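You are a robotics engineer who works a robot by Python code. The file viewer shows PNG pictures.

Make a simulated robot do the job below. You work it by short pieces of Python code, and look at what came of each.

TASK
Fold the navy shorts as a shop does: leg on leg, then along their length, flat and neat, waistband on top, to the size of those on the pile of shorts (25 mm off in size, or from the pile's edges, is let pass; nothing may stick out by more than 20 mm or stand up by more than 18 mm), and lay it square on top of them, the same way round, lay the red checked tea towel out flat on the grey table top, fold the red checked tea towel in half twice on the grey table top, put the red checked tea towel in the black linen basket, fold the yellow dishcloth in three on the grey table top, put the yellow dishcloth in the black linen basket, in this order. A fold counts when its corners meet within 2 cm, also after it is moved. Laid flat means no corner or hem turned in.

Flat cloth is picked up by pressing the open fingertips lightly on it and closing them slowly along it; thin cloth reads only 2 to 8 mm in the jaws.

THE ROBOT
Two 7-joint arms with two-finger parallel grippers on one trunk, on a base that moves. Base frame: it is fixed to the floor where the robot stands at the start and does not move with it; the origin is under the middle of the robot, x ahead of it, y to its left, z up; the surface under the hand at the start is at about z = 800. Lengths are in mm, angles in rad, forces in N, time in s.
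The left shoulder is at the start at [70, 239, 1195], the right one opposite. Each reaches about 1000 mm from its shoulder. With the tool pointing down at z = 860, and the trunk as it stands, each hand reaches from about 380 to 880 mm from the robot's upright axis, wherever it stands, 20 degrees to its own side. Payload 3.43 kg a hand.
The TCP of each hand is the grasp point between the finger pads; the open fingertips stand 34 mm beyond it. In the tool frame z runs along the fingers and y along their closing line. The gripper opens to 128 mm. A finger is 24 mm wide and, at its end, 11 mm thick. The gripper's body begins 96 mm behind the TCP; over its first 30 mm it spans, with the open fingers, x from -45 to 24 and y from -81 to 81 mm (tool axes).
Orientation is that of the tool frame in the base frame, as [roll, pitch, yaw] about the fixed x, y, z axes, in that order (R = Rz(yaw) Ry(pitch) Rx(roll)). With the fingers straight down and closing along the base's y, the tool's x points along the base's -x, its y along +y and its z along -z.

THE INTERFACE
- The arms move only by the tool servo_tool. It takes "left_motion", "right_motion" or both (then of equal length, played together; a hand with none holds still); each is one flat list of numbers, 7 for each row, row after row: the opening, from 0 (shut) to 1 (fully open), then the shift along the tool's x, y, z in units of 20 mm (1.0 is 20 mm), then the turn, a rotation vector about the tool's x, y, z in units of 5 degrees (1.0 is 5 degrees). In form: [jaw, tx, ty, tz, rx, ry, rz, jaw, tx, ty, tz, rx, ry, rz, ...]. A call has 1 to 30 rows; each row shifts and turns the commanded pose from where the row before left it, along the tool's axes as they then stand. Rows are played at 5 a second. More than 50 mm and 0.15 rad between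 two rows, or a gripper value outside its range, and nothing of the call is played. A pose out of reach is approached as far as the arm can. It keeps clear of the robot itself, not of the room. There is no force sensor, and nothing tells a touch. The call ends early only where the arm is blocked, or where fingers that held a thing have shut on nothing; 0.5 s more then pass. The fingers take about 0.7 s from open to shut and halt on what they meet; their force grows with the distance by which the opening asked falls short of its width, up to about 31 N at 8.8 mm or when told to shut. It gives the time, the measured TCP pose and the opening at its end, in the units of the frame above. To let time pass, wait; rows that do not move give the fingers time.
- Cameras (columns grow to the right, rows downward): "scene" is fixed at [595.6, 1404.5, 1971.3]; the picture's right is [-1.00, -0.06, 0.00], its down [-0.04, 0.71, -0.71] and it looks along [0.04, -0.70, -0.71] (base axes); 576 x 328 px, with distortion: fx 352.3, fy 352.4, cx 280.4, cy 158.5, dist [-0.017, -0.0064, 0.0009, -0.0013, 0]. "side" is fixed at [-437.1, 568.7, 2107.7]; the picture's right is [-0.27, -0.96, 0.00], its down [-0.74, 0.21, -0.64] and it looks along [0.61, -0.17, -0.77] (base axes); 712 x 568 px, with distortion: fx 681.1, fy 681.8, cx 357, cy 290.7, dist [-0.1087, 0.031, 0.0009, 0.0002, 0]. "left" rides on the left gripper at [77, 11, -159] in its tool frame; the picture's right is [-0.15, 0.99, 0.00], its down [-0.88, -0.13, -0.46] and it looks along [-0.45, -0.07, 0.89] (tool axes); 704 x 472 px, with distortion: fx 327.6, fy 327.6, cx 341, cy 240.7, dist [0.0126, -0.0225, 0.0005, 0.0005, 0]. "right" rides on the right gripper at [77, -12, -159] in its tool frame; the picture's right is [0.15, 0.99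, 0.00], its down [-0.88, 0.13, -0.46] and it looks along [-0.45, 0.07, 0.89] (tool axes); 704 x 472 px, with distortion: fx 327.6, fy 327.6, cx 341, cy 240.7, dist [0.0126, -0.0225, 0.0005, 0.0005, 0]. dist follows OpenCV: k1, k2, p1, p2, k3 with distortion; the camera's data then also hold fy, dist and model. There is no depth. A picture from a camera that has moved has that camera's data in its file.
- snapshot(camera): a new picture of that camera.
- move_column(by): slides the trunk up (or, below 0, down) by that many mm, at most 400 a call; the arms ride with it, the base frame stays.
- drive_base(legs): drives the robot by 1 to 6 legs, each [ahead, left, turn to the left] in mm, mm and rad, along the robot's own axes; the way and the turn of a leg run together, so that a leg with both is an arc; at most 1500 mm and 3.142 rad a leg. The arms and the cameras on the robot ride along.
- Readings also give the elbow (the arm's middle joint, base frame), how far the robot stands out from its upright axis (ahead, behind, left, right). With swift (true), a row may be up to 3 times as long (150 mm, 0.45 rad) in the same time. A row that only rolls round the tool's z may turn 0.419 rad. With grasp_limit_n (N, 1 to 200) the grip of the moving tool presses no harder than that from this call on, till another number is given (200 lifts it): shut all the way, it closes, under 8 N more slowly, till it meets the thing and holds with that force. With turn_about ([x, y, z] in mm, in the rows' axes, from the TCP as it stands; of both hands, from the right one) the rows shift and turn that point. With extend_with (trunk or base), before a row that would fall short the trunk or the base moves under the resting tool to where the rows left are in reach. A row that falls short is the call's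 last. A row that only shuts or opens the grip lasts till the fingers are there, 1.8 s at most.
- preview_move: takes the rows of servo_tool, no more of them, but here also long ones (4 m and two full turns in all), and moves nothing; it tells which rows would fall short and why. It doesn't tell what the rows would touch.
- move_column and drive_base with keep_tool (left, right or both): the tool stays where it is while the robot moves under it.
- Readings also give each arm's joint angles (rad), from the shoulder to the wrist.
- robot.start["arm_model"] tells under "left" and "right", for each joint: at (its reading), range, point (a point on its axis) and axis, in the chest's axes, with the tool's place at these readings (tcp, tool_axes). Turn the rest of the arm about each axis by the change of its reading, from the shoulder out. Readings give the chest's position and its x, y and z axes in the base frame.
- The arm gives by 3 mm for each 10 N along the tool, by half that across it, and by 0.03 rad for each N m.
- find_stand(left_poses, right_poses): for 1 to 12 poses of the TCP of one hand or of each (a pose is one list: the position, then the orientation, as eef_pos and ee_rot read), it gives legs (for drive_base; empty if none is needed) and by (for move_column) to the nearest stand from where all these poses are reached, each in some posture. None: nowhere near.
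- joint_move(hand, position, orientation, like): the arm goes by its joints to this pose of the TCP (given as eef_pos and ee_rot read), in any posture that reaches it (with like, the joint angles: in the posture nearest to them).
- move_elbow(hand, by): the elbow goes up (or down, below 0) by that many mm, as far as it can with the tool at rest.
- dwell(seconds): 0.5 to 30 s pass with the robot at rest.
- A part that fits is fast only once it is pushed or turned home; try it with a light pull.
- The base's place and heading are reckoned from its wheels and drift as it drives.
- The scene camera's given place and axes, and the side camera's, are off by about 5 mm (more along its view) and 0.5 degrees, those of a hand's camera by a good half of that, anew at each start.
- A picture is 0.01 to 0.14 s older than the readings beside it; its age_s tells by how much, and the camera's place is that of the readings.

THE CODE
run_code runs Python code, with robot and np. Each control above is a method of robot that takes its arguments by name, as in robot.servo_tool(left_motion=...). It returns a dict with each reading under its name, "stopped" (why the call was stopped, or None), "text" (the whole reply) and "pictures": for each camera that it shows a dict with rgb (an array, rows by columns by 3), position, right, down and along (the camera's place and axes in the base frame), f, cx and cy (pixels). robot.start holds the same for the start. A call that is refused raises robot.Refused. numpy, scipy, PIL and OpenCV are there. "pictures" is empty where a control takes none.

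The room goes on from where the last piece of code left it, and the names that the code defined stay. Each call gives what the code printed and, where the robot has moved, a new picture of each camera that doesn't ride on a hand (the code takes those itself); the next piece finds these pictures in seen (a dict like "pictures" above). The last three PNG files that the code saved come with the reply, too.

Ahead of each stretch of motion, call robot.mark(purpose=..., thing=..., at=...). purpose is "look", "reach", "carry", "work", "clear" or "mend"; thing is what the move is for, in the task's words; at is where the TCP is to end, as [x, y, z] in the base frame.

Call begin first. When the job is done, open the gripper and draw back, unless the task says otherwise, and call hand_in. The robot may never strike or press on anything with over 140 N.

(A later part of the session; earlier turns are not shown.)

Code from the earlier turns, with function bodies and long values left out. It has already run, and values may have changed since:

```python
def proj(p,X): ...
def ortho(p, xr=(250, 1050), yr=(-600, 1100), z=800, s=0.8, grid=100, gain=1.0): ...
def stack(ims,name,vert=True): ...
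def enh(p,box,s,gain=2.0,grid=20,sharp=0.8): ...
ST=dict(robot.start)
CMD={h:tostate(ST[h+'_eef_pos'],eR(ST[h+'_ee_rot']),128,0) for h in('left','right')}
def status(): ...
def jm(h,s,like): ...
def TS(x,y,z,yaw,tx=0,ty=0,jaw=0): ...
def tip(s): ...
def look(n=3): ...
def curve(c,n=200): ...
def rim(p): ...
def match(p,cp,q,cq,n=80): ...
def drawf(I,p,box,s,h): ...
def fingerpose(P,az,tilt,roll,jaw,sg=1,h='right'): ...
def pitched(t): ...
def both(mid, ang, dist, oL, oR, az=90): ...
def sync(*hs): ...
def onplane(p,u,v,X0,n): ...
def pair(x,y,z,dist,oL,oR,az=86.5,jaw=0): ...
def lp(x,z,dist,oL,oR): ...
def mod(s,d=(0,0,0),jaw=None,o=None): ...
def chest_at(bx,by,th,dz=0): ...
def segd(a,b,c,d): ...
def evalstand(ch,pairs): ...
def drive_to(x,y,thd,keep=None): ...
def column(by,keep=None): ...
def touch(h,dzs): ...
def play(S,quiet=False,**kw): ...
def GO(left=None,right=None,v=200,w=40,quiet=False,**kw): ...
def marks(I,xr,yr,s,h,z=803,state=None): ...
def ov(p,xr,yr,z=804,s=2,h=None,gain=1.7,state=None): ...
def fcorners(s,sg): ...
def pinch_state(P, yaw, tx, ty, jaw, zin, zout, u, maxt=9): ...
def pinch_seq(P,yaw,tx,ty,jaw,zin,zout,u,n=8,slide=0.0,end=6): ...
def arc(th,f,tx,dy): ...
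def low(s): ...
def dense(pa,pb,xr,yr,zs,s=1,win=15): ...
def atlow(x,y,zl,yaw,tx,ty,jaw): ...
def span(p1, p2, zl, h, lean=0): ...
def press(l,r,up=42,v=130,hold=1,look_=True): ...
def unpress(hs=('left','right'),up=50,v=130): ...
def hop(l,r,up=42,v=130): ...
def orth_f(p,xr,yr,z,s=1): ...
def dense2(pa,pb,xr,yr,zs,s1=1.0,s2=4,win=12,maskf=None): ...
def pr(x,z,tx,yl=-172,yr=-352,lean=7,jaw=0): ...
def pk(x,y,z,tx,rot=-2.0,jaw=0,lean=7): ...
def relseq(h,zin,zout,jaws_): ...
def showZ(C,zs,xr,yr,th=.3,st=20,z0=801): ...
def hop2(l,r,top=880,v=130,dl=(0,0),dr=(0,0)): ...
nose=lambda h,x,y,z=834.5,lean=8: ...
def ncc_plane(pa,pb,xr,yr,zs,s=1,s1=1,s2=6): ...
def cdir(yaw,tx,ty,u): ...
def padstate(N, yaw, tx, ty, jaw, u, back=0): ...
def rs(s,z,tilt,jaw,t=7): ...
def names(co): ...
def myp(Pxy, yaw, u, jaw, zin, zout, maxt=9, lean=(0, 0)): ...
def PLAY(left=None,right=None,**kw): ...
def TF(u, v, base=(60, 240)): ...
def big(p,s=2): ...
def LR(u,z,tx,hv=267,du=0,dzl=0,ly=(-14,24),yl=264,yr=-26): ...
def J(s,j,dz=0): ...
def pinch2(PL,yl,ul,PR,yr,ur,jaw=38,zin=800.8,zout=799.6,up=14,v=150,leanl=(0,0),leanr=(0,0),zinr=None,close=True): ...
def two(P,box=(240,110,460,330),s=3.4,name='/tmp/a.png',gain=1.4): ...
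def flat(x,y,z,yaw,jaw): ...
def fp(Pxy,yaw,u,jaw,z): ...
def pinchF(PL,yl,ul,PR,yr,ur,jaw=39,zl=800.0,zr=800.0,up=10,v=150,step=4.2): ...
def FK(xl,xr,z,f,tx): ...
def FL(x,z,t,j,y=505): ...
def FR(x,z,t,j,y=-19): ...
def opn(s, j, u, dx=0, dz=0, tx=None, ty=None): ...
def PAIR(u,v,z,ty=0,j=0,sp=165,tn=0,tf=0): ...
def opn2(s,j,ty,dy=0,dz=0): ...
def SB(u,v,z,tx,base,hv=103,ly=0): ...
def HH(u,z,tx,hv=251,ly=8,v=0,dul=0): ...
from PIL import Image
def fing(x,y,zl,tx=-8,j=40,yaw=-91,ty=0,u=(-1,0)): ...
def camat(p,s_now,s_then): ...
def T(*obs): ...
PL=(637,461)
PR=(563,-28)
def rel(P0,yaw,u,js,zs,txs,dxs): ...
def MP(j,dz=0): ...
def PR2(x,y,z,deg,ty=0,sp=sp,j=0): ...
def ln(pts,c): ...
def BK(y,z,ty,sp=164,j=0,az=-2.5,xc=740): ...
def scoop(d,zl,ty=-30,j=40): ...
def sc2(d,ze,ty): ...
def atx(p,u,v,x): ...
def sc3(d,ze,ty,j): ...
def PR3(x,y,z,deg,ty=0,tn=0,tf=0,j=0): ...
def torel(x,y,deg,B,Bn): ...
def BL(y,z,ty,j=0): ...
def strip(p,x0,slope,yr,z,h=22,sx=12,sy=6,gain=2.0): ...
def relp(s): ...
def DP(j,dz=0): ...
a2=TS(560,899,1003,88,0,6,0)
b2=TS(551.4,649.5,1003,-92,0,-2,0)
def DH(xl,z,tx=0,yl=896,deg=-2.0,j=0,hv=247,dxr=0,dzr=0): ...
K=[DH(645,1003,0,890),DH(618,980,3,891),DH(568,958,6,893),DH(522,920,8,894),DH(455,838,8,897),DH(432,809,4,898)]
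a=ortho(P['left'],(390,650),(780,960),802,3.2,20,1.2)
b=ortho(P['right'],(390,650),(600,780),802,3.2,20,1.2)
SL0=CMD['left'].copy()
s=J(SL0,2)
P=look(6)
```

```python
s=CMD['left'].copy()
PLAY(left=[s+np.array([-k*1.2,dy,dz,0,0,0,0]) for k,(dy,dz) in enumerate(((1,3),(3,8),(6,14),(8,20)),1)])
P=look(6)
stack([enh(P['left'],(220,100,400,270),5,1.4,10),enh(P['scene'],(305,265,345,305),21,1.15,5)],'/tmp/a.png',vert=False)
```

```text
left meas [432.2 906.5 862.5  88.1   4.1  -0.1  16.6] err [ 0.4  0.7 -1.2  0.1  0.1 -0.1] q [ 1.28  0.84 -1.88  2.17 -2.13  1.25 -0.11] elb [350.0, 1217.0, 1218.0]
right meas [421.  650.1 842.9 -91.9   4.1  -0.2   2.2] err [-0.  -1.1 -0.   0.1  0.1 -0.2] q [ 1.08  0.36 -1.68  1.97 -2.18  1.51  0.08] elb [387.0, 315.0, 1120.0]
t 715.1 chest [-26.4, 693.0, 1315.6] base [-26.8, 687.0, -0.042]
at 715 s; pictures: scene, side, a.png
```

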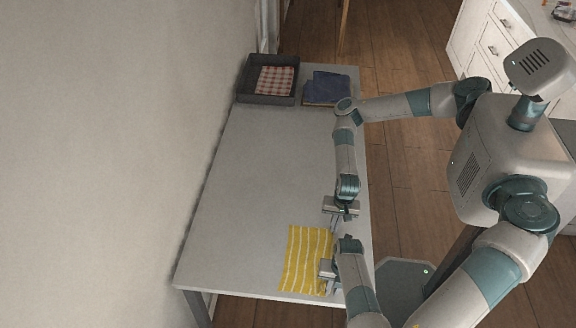

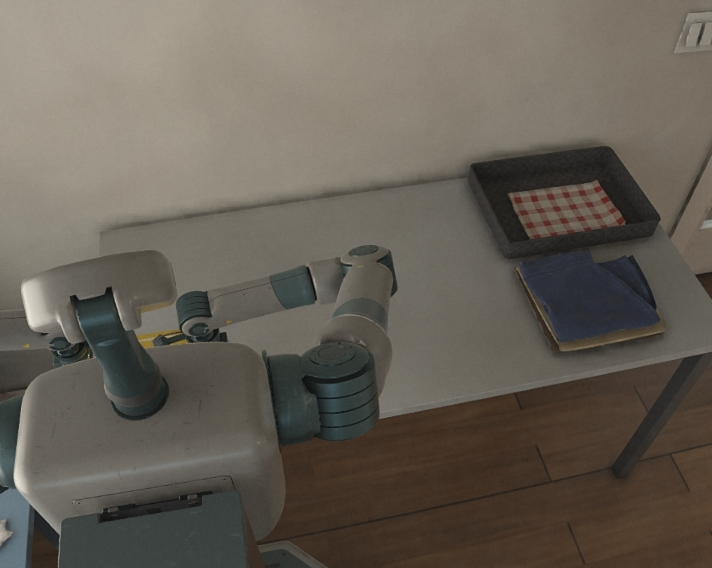

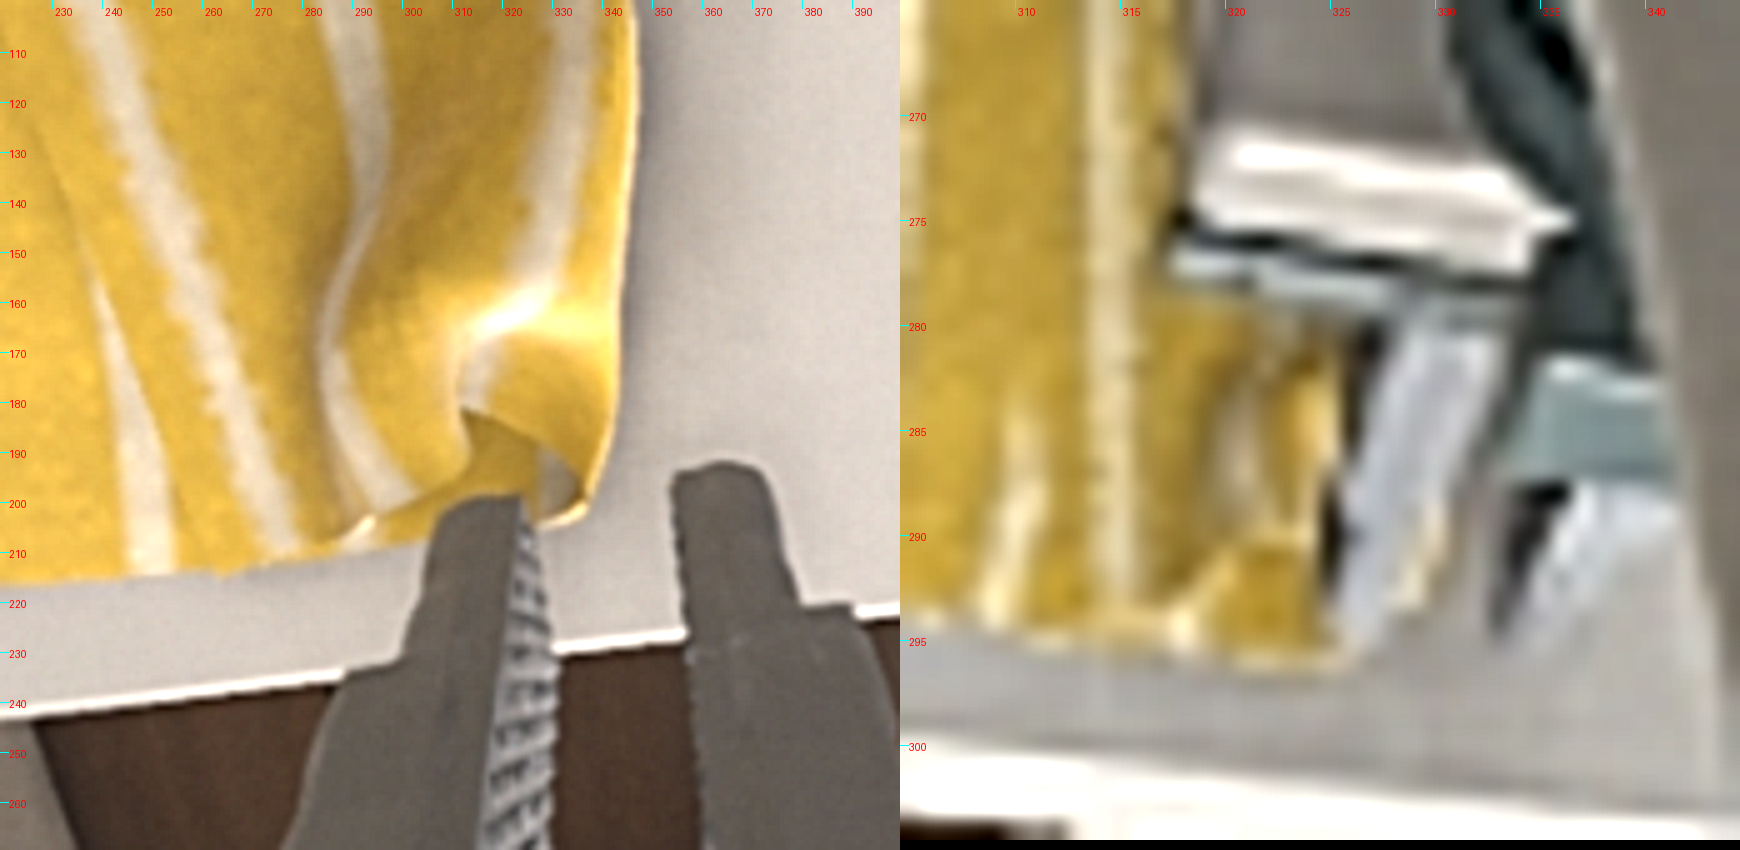

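```python
a=ortho(P['left'],(400,640),(800,940),802,4,10,1.15); b=ortho(P['right'],(400,640),(620,780),802,4,10,1.15)
stack([a,b],'/tmp/a.png',vert=False); print(P['left']['position'],P['right']['position'])
enh(P['scene'],(300,220,345,305),12,1.15,5).save('/tmp/b.png')
```

```text
[ 407.07  828.24 1015.25] [400.78 727.47 999.61]
at 715 s; pictures: a.png, b.png
```

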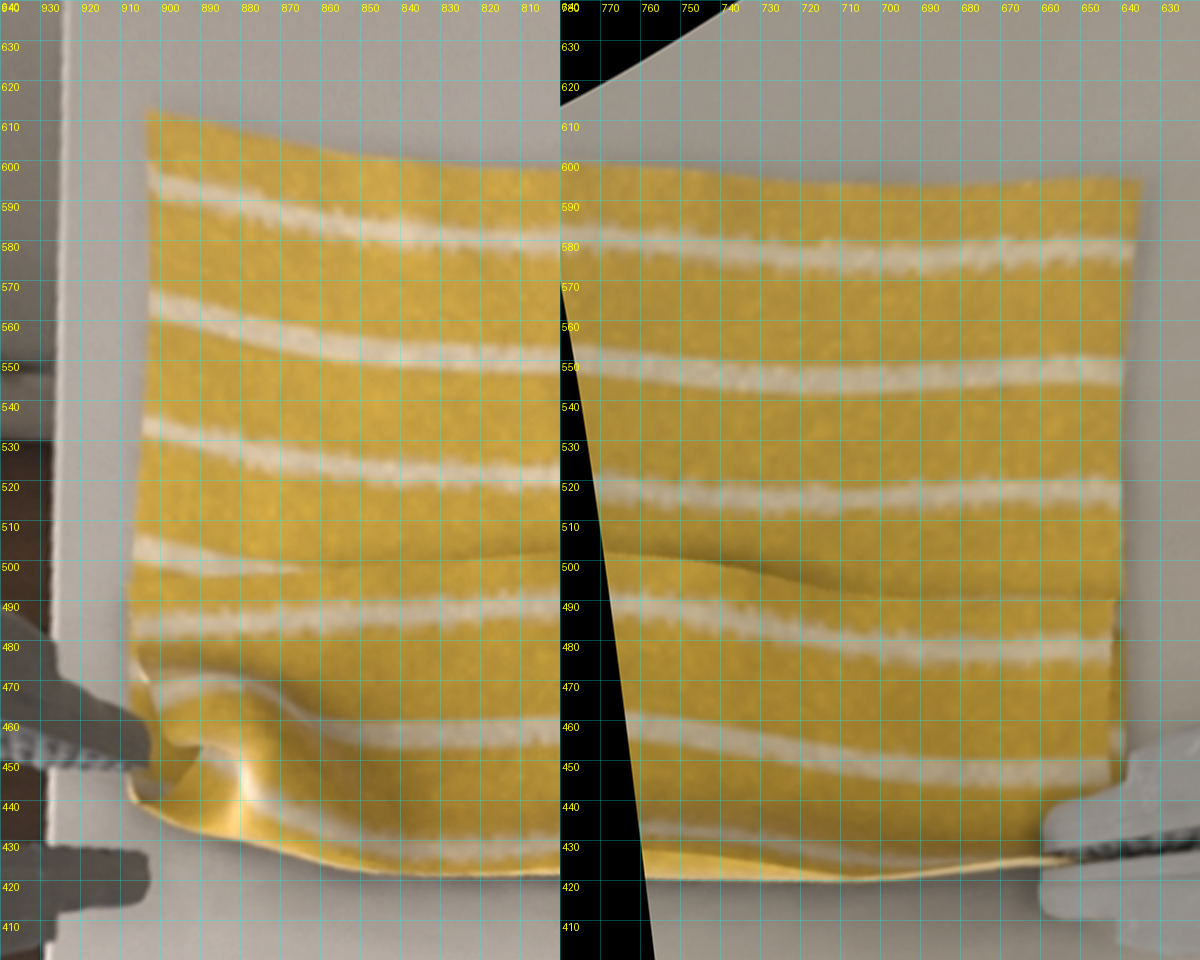

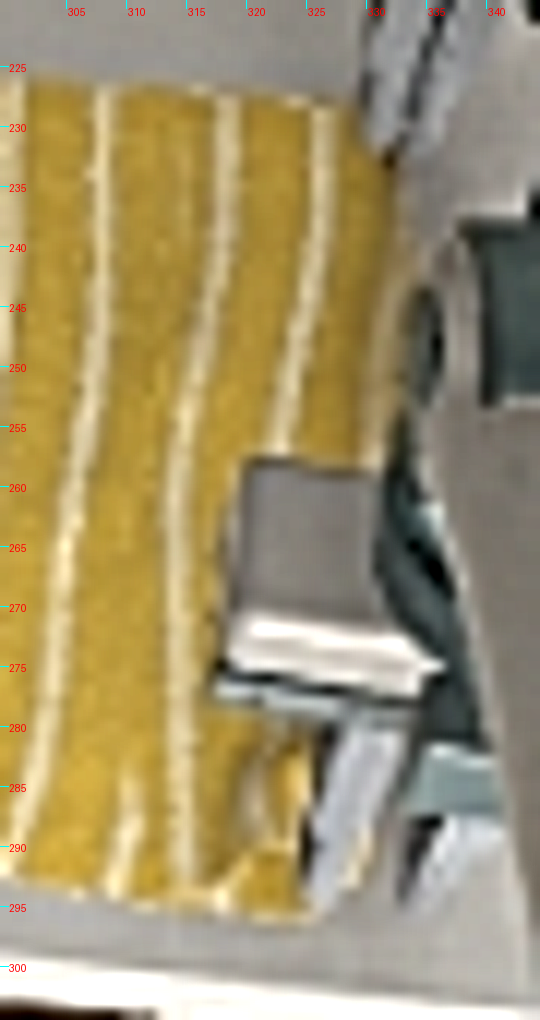

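```python
import inspect
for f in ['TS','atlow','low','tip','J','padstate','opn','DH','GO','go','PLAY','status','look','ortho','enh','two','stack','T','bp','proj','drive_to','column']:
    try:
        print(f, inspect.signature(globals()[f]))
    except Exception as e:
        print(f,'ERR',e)
print(ST); print(CMD)
PL=look('left'); PR=look('right'); PS=look('side'); PC=look('scene')
print(type(PL), PL.keys())
from PIL import Image
Image.fromarray(PL['rgb']).resize((1408,944),Image.LANCZOS).save('l.png')
Image.fromarray(PR['rgb']).resize((1408,944),Image.LANCZOS).save('r.png')
Image.fromarray(PS['rgb']).resize((1424,1136),Image.LANCZOS).save('s.png')
```

```text
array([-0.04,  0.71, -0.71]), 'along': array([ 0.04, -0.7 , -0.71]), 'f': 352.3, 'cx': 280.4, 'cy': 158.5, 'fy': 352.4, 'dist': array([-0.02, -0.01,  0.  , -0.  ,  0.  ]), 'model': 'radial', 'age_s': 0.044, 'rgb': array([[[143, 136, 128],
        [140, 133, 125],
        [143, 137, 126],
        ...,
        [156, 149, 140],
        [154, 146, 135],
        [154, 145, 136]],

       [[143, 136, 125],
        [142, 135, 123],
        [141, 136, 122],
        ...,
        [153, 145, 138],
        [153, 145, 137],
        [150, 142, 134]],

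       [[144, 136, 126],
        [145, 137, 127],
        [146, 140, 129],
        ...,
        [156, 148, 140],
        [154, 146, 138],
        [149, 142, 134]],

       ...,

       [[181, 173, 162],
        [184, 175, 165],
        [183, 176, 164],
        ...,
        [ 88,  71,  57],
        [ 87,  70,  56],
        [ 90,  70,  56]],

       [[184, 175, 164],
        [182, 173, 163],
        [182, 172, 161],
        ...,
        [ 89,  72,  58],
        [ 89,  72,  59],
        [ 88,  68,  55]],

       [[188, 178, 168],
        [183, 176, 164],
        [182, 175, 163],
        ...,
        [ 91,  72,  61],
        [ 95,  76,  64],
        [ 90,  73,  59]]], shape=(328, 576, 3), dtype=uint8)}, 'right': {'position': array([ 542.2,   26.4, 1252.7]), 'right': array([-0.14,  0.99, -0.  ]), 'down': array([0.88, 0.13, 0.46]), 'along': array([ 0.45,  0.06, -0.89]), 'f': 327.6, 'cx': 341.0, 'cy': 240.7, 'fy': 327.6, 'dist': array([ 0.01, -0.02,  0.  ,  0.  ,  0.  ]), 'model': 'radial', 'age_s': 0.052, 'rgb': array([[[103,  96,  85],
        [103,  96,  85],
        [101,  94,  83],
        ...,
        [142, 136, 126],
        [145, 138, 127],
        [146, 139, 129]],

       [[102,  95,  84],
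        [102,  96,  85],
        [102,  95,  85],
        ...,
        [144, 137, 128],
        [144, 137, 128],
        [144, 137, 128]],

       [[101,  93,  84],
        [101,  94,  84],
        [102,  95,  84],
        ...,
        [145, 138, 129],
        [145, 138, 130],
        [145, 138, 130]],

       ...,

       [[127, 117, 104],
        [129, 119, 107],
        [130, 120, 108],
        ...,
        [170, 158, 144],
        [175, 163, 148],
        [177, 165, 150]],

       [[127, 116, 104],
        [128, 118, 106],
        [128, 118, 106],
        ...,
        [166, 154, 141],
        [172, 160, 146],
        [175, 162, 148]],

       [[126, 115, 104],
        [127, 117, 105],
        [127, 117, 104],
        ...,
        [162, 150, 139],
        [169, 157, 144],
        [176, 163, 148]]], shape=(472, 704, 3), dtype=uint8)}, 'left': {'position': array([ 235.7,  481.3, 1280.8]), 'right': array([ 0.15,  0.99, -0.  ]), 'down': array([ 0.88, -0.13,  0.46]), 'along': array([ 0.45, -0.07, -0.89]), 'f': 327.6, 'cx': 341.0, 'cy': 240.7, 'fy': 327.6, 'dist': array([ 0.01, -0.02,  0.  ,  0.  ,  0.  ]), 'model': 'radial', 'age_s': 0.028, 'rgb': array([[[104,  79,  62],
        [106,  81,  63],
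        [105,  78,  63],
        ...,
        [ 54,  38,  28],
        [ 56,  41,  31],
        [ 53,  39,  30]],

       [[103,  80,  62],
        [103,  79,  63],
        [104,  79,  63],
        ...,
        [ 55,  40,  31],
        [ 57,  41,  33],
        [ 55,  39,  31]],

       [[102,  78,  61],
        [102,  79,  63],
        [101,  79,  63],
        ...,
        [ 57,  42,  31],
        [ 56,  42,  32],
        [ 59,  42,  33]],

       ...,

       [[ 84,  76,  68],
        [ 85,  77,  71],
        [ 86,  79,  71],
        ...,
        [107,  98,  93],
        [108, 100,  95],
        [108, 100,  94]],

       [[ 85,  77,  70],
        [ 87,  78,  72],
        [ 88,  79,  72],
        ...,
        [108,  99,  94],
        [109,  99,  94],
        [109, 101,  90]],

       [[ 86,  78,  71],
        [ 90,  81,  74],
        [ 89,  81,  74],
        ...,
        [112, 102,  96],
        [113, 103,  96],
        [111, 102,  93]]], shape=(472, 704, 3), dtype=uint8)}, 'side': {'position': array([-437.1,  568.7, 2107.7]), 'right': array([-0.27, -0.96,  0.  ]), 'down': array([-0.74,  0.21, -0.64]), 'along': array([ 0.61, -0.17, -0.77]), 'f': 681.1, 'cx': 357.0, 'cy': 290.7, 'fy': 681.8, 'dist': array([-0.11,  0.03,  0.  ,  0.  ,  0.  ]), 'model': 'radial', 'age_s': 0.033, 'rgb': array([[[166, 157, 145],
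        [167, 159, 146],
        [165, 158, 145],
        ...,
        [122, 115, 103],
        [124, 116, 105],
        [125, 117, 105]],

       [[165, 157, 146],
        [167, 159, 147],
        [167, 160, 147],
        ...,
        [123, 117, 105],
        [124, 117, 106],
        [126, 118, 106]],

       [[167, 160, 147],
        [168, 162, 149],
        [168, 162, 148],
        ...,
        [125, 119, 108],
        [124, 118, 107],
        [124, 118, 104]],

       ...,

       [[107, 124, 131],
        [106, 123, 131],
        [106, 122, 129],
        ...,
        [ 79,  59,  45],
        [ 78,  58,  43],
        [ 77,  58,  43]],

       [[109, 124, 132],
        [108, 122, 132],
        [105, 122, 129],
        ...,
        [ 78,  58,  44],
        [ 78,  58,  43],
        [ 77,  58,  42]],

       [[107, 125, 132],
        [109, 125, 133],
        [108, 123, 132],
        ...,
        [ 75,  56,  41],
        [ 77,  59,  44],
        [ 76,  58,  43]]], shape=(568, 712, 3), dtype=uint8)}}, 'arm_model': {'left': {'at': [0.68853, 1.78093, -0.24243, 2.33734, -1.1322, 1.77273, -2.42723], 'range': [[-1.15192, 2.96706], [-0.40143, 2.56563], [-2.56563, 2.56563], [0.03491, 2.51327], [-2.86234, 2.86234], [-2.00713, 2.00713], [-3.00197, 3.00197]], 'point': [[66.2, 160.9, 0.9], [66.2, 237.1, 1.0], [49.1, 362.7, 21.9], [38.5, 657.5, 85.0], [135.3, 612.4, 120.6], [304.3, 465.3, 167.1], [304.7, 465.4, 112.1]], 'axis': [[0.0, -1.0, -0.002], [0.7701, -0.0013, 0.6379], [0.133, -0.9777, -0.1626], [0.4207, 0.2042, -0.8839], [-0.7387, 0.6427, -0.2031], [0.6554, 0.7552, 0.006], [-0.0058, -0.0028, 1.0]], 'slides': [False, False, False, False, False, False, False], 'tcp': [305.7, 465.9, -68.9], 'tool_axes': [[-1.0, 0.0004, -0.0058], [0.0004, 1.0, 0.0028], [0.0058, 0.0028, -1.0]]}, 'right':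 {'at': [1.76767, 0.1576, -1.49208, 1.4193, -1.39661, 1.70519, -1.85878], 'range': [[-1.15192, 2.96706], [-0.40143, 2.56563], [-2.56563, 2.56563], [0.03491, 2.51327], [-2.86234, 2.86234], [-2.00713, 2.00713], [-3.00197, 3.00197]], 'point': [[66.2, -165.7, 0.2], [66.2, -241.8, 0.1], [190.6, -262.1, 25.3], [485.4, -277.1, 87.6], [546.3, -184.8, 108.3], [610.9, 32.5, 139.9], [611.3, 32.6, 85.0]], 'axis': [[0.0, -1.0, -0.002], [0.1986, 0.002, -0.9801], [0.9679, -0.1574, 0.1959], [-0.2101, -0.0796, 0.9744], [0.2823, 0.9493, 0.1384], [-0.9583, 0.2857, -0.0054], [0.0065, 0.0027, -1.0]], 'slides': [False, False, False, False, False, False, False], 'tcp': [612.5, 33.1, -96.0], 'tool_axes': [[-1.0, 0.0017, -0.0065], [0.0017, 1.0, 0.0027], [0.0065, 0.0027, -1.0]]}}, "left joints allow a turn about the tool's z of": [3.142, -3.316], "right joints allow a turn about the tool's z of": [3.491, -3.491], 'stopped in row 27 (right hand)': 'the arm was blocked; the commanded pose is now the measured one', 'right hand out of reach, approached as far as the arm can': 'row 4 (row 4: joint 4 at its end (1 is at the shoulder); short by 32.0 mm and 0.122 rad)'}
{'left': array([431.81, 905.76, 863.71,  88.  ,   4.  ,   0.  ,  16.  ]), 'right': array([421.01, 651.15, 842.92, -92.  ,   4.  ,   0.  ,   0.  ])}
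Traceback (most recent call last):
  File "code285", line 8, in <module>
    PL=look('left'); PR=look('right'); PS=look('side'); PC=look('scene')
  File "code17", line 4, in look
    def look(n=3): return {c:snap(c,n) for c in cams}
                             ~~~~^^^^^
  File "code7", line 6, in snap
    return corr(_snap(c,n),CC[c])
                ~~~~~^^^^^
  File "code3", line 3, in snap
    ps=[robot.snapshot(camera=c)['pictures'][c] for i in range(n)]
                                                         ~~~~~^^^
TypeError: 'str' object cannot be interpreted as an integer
at 715 s; pictures: none, as the robot has not moved
```

```python
P=look(3)
from PIL import Image
Image.fromarray(np.clip(P['left']['rgb'],0,255).astype(np.uint8)).resize((1408,944),Image.LANCZOS).save('l.png')
Image.fromarray(np.clip(P['right']['rgb'],0,255).astype(np.uint8)).resize((1408,944),Image.LANCZOS).save('r.png')
Image.fromarray(np.clip(P['side']['rgb'],0,255).astype(np.uint8)).resize((1424,1136),Image.LANCZOS).save('s.png')
```

```text
at 715 s; pictures: l.png, r.png, s.png
```

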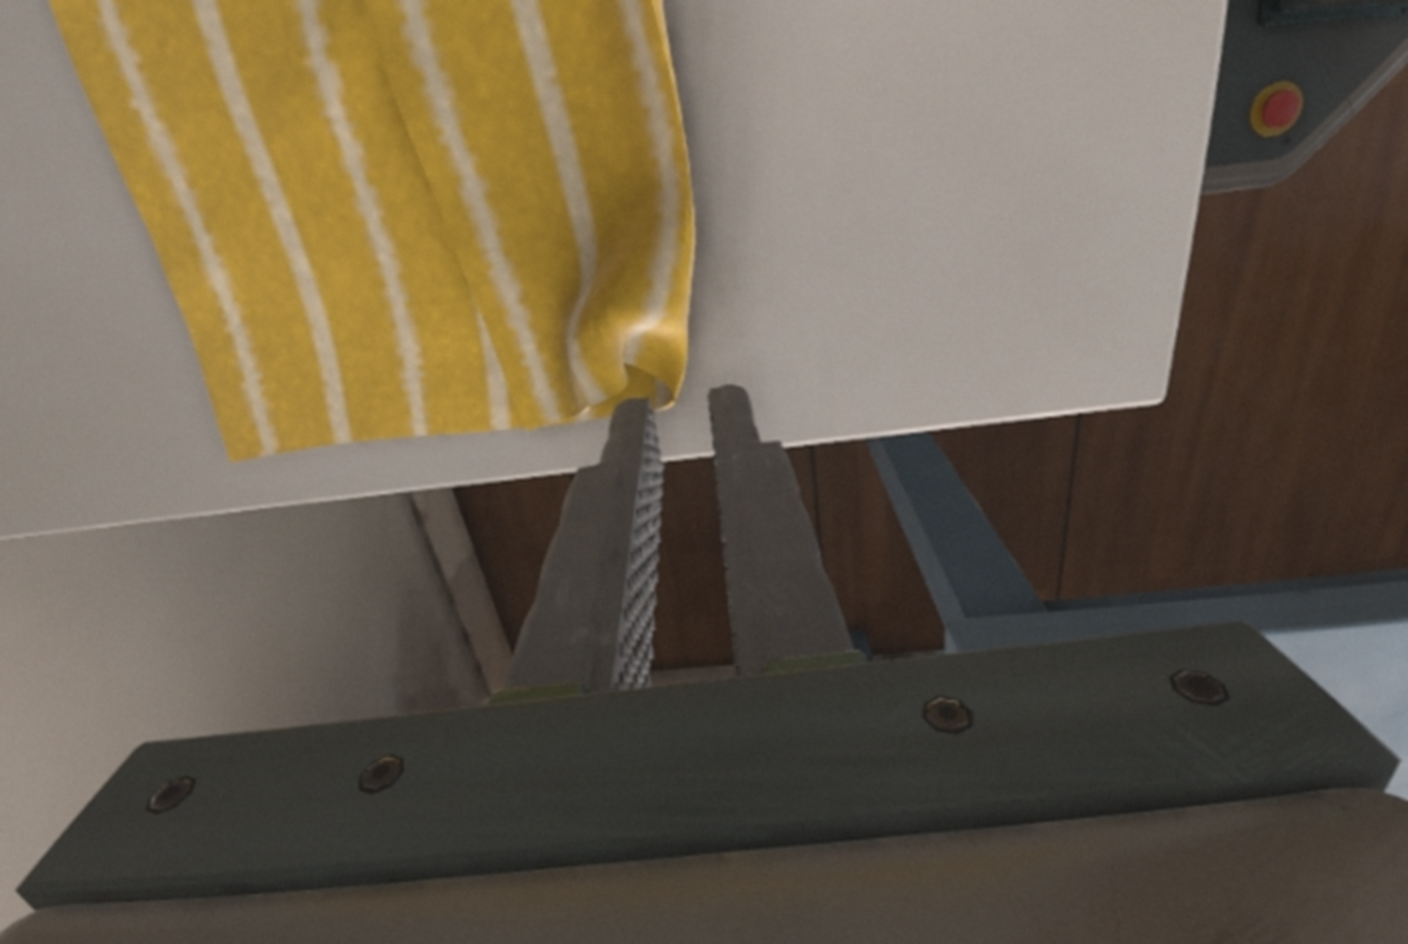

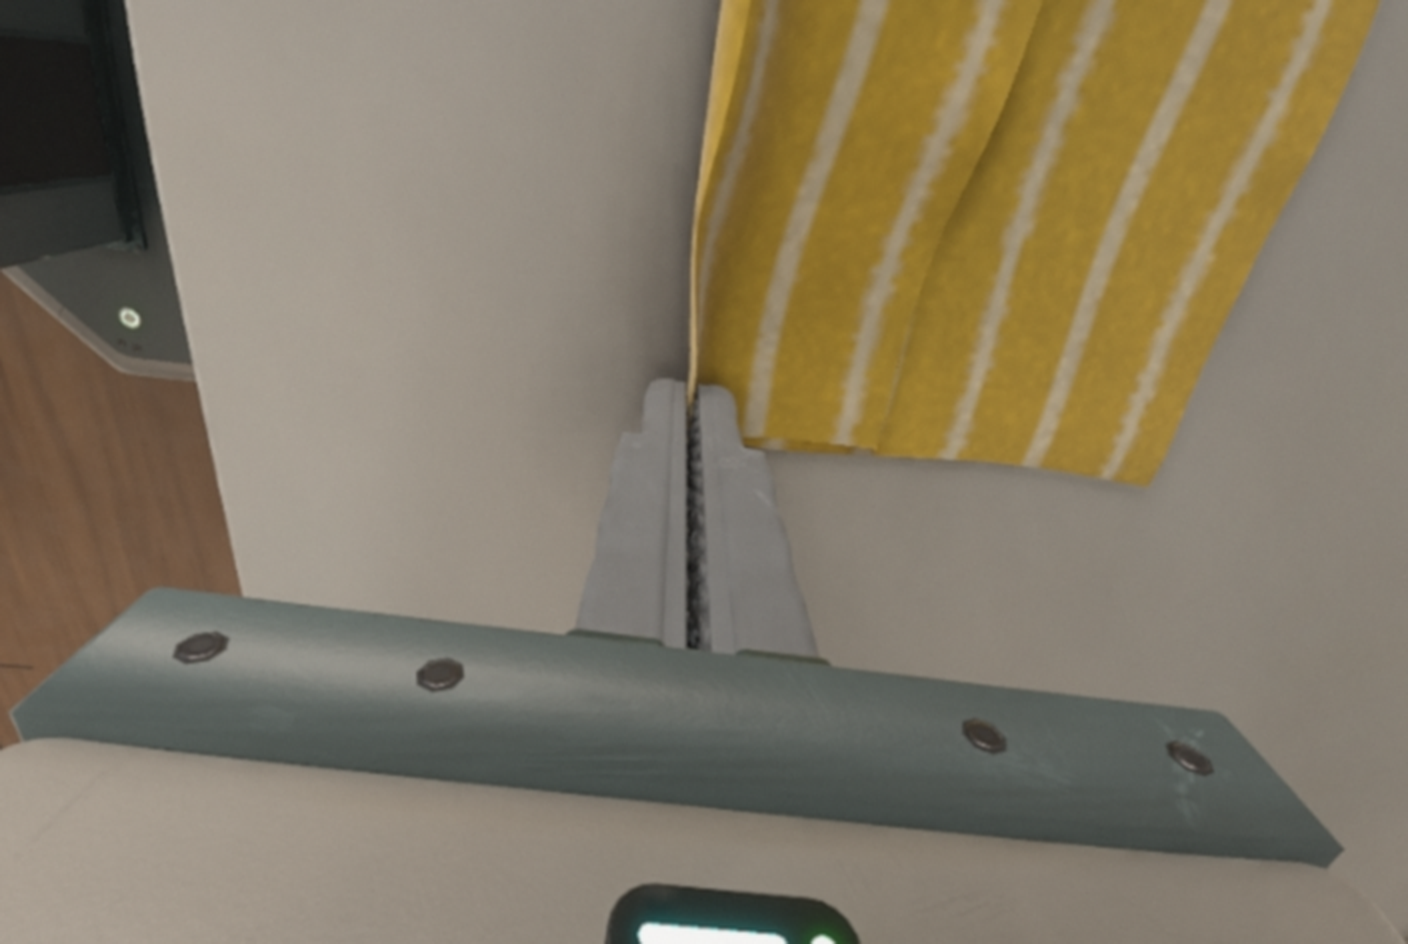

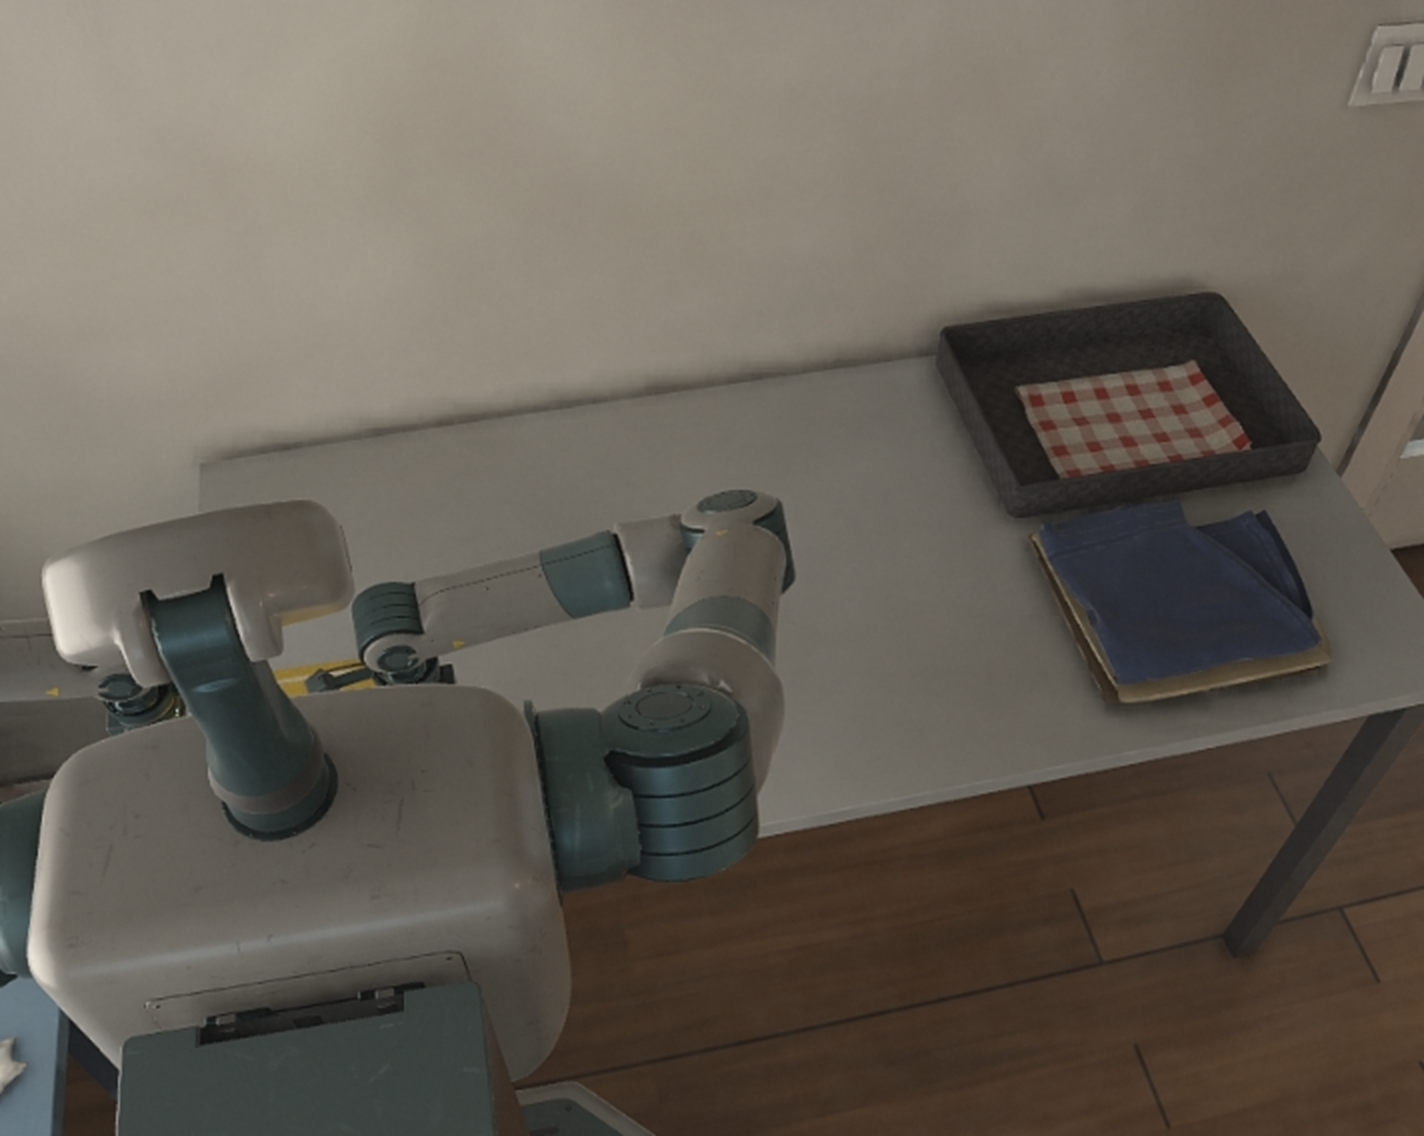

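```python
a=enh(P['left'],(220,60,400,240),6,gain=1.4,grid=20)
print(type(a))
a.save('a.png') if hasattr(a,'save') else Image.fromarray(a).save('a.png')
print(proj(P['scene'],[430,850,810]), proj(P['scene'],[600,640,801]))
b=enh(P['scene'],(250,190,400,328),7,gain=1.5,grid=20); b.save('b.png')
o1=ortho(P['left'],(380,660),(720,950),803,3.2,20,1.4); o2=ortho(P['right'],(380,660),(610,840),803,3.2,20,1.4)
stack([o1,o2],'c.png',False)
status()
```

```text
<class 'PIL.Image.Image'>
[334.8  280.87] [287.92 228.03]
left meas [432.2 906.5 862.5  88.1   4.1  -0.1  16.6] err [ 0.4  0.7 -1.2  0.1  0.1 -0.1] q [ 1.28  0.84 -1.88  2.17 -2.13  1.25 -0.11] elb [350.0, 1217.0, 1218.0]
right meas [421.  650.1 842.9 -91.9   4.1  -0.2   2.2] err [-0.  -1.1 -0.   0.1  0.1 -0.2] q [ 1.08  0.36 -1.68  1.97 -2.18  1.51  0.08] elb [387.0, 315.0, 1120.0]
t 715.1 chest [-26.4, 693.0, 1315.6] base [-26.8, 687.0, -0.042]
at 715 s; pictures: a.png, b.png, c.png
```

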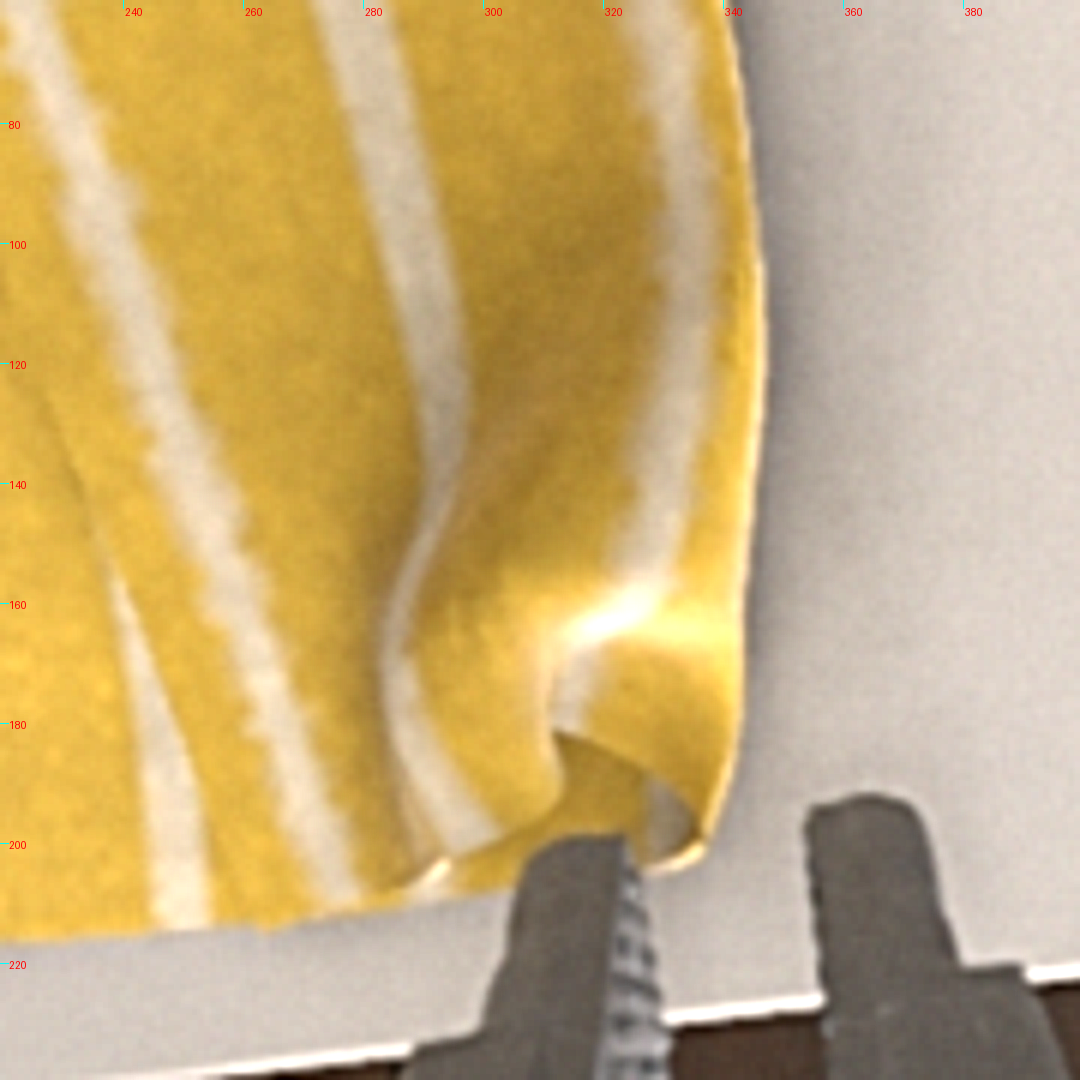

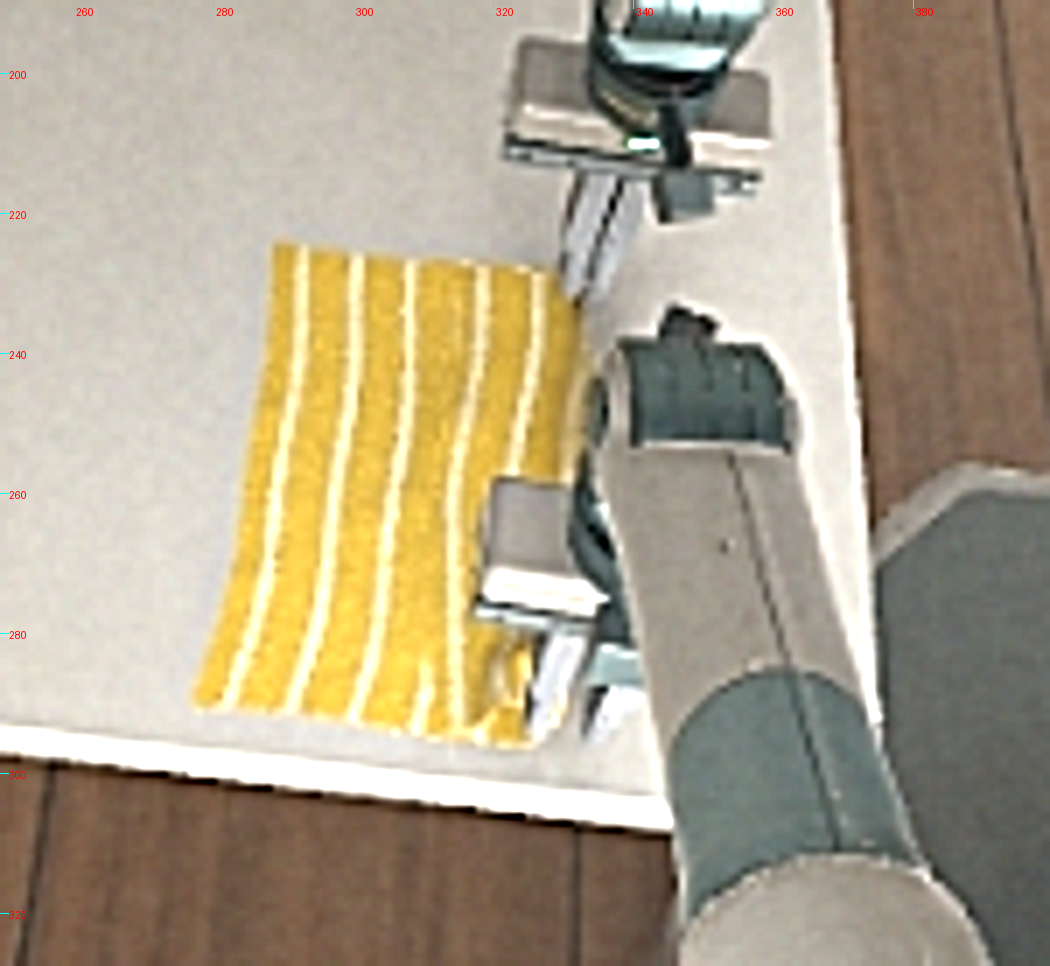

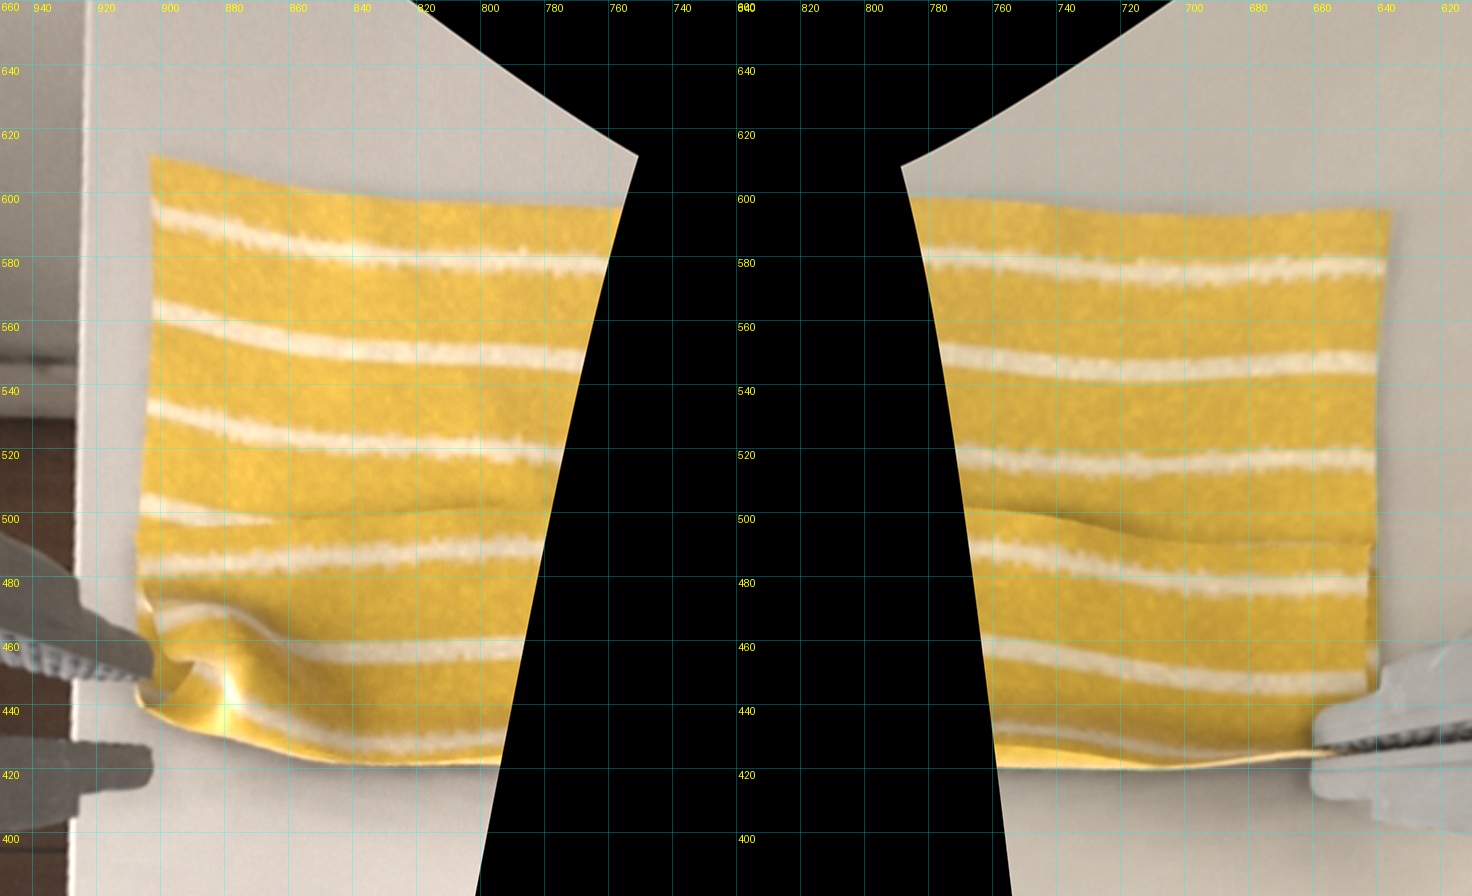

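```python
robot.mark(purpose='mend',thing='yellow dishcloth',at=[428,852,840])
k1=TS(431,880,836,88,3,-6,26); k2=TS(428,846,826,88,2,-12,32)
GO(left=[k1,k2],v=110,w=25)
P=look(3)
a=enh(P['left'],(250,90,430,270),6,gain=1.4,grid=20); a.save('a.png')
status()
for X in [(422,845,819),(429,845,812),(440,845,803),(444,845,805),(412,845,801)]:
    print(X,proj(P['left'],X))
```

```text
left meas [426.6 853.6 858.8  88.    2.2 -12.   31.7] err [-0.2  0.5 -0.4 -0.   0.2 -0. ] q [ 1.23  0.84 -1.84  2.15 -2.09  1.07 -0.14] elb [348.0, 1214.0, 1203.0]
right meas [421.1 650.  842.9 -91.9   4.1  -0.2   2.2] err [ 0.1 -1.2 -0.   0.1  0.1 -0.2] q [ 1.08  0.36 -1.68  1.97 -2.17  1.51  0.08] elb [387.0, 315.0, 1119.0]
t 716.3 chest [-26.2, 692.8, 1314.4] base [-26.8, 687.0, -0.042]
left meas [426.6 853.6 858.8  88.    2.2 -12.   31.7] err [-0.2  0.5 -0.4 -0.   0.2 -0. ] q [ 1.23  0.84 -1.84  2.15 -2.09  1.07 -0.14] elb [348.0, 1214.0, 1203.0]
right meas [421.1 650.  842.9 -91.9   4.1  -0.2   2.2] err [ 0.1 -1.2 -0.   0.1  0.1 -0.2] q [ 1.08  0.36 -1.68  1.97 -2.17  1.51  0.08] elb [387.0, 315.0, 1119.0]
t 716.3 chest [-26.2, 692.8, 1314.4] base [-26.8, 687.0, -0.042]
(422, 845, 819) [350.1  209.78]
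(429, 845, 812) [340.14 209.52]
(440, 845, 803) [325.49 209.68]
(444, 845, 805) [319.45 211.16]
(412, 845, 801) [365.7  202.59]
at 716 s; pictures: scene, side, a.png
```

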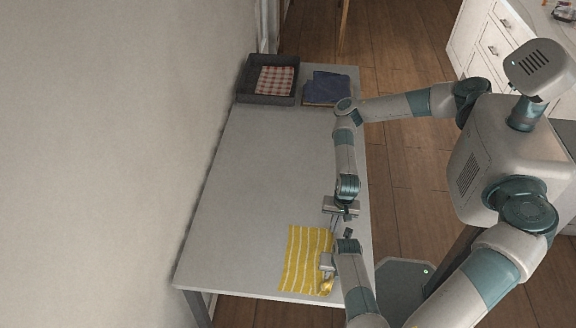

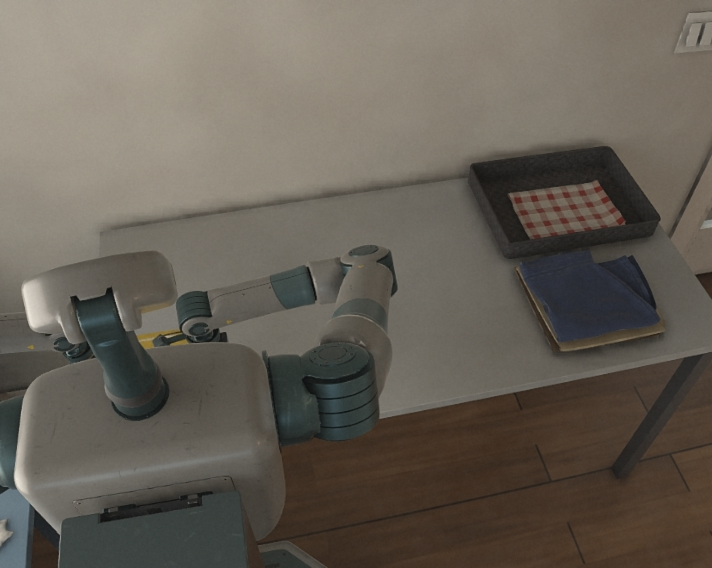

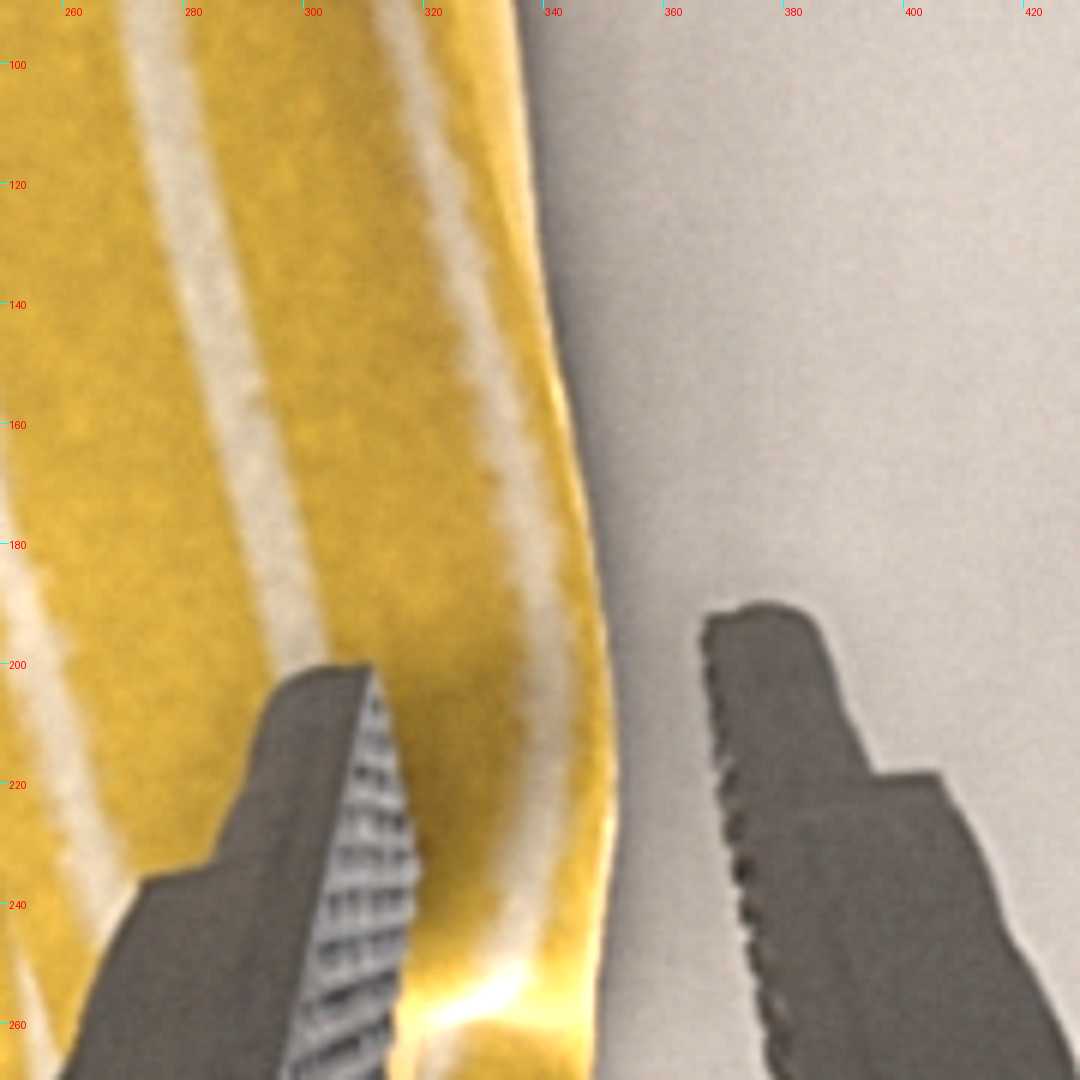

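```python
GO(left=[TS(428,843,807.5,88,2,-12,30)],v=60,w=25,quiet=True)
rows=[TS(428+0.25*i,843,807.5-0.15*i,88,2,-12,j) for i,j in enumerate([24,18,12,6,0,0])]
PLAY(left=rows)
P=look(3)
a=enh(P['left'],(250,90,430,270),6,gain=1.4,grid=20); a.save('a.png')
b=enh(P['scene'],(250,190,400,328),7,gain=1.5,grid=20); b.save('b.png')
status()
```

```text
left meas [428.3 850.7 839.4  88.1   1.9 -12.2   2.2] err [ 0.2  0.6 -0.6  0.1 -0.1 -0.2] q [ 1.2   0.82 -1.84  2.11 -2.1   1.04 -0.15] elb [349.0, 1209.0, 1191.0]
right meas [421.1 650.  842.9 -91.9   4.1  -0.2   2.2] err [ 0.1 -1.2 -0.   0.1  0.1 -0.2] q [ 1.08  0.36 -1.68  1.97 -2.17  1.51  0.08] elb [387.0, 315.0, 1119.0]
t 719.4 chest [-26.2, 692.8, 1314.4] base [-26.8, 687.0, -0.042]
left meas [428.3 850.7 839.4  88.1   1.9 -12.2   2.2] err [ 0.2  0.6 -0.6  0.1 -0.1 -0.2] q [ 1.2   0.82 -1.84  2.11 -2.1   1.04 -0.15] elb [349.0, 1209.0, 1191.0]
right meas [421.1 650.  842.9 -91.9   4.1  -0.2   2.2] err [ 0.1 -1.2 -0.   0.1  0.1 -0.2] q [ 1.08  0.36 -1.68  1.97 -2.17  1.51  0.08] elb [387.0, 315.0, 1119.0]
t 719.4 chest [-26.2, 692.8, 1314.4] base [-26.8, 687.0, -0.042]
at 719 s; pictures: scene, side, a.png, b.png
```

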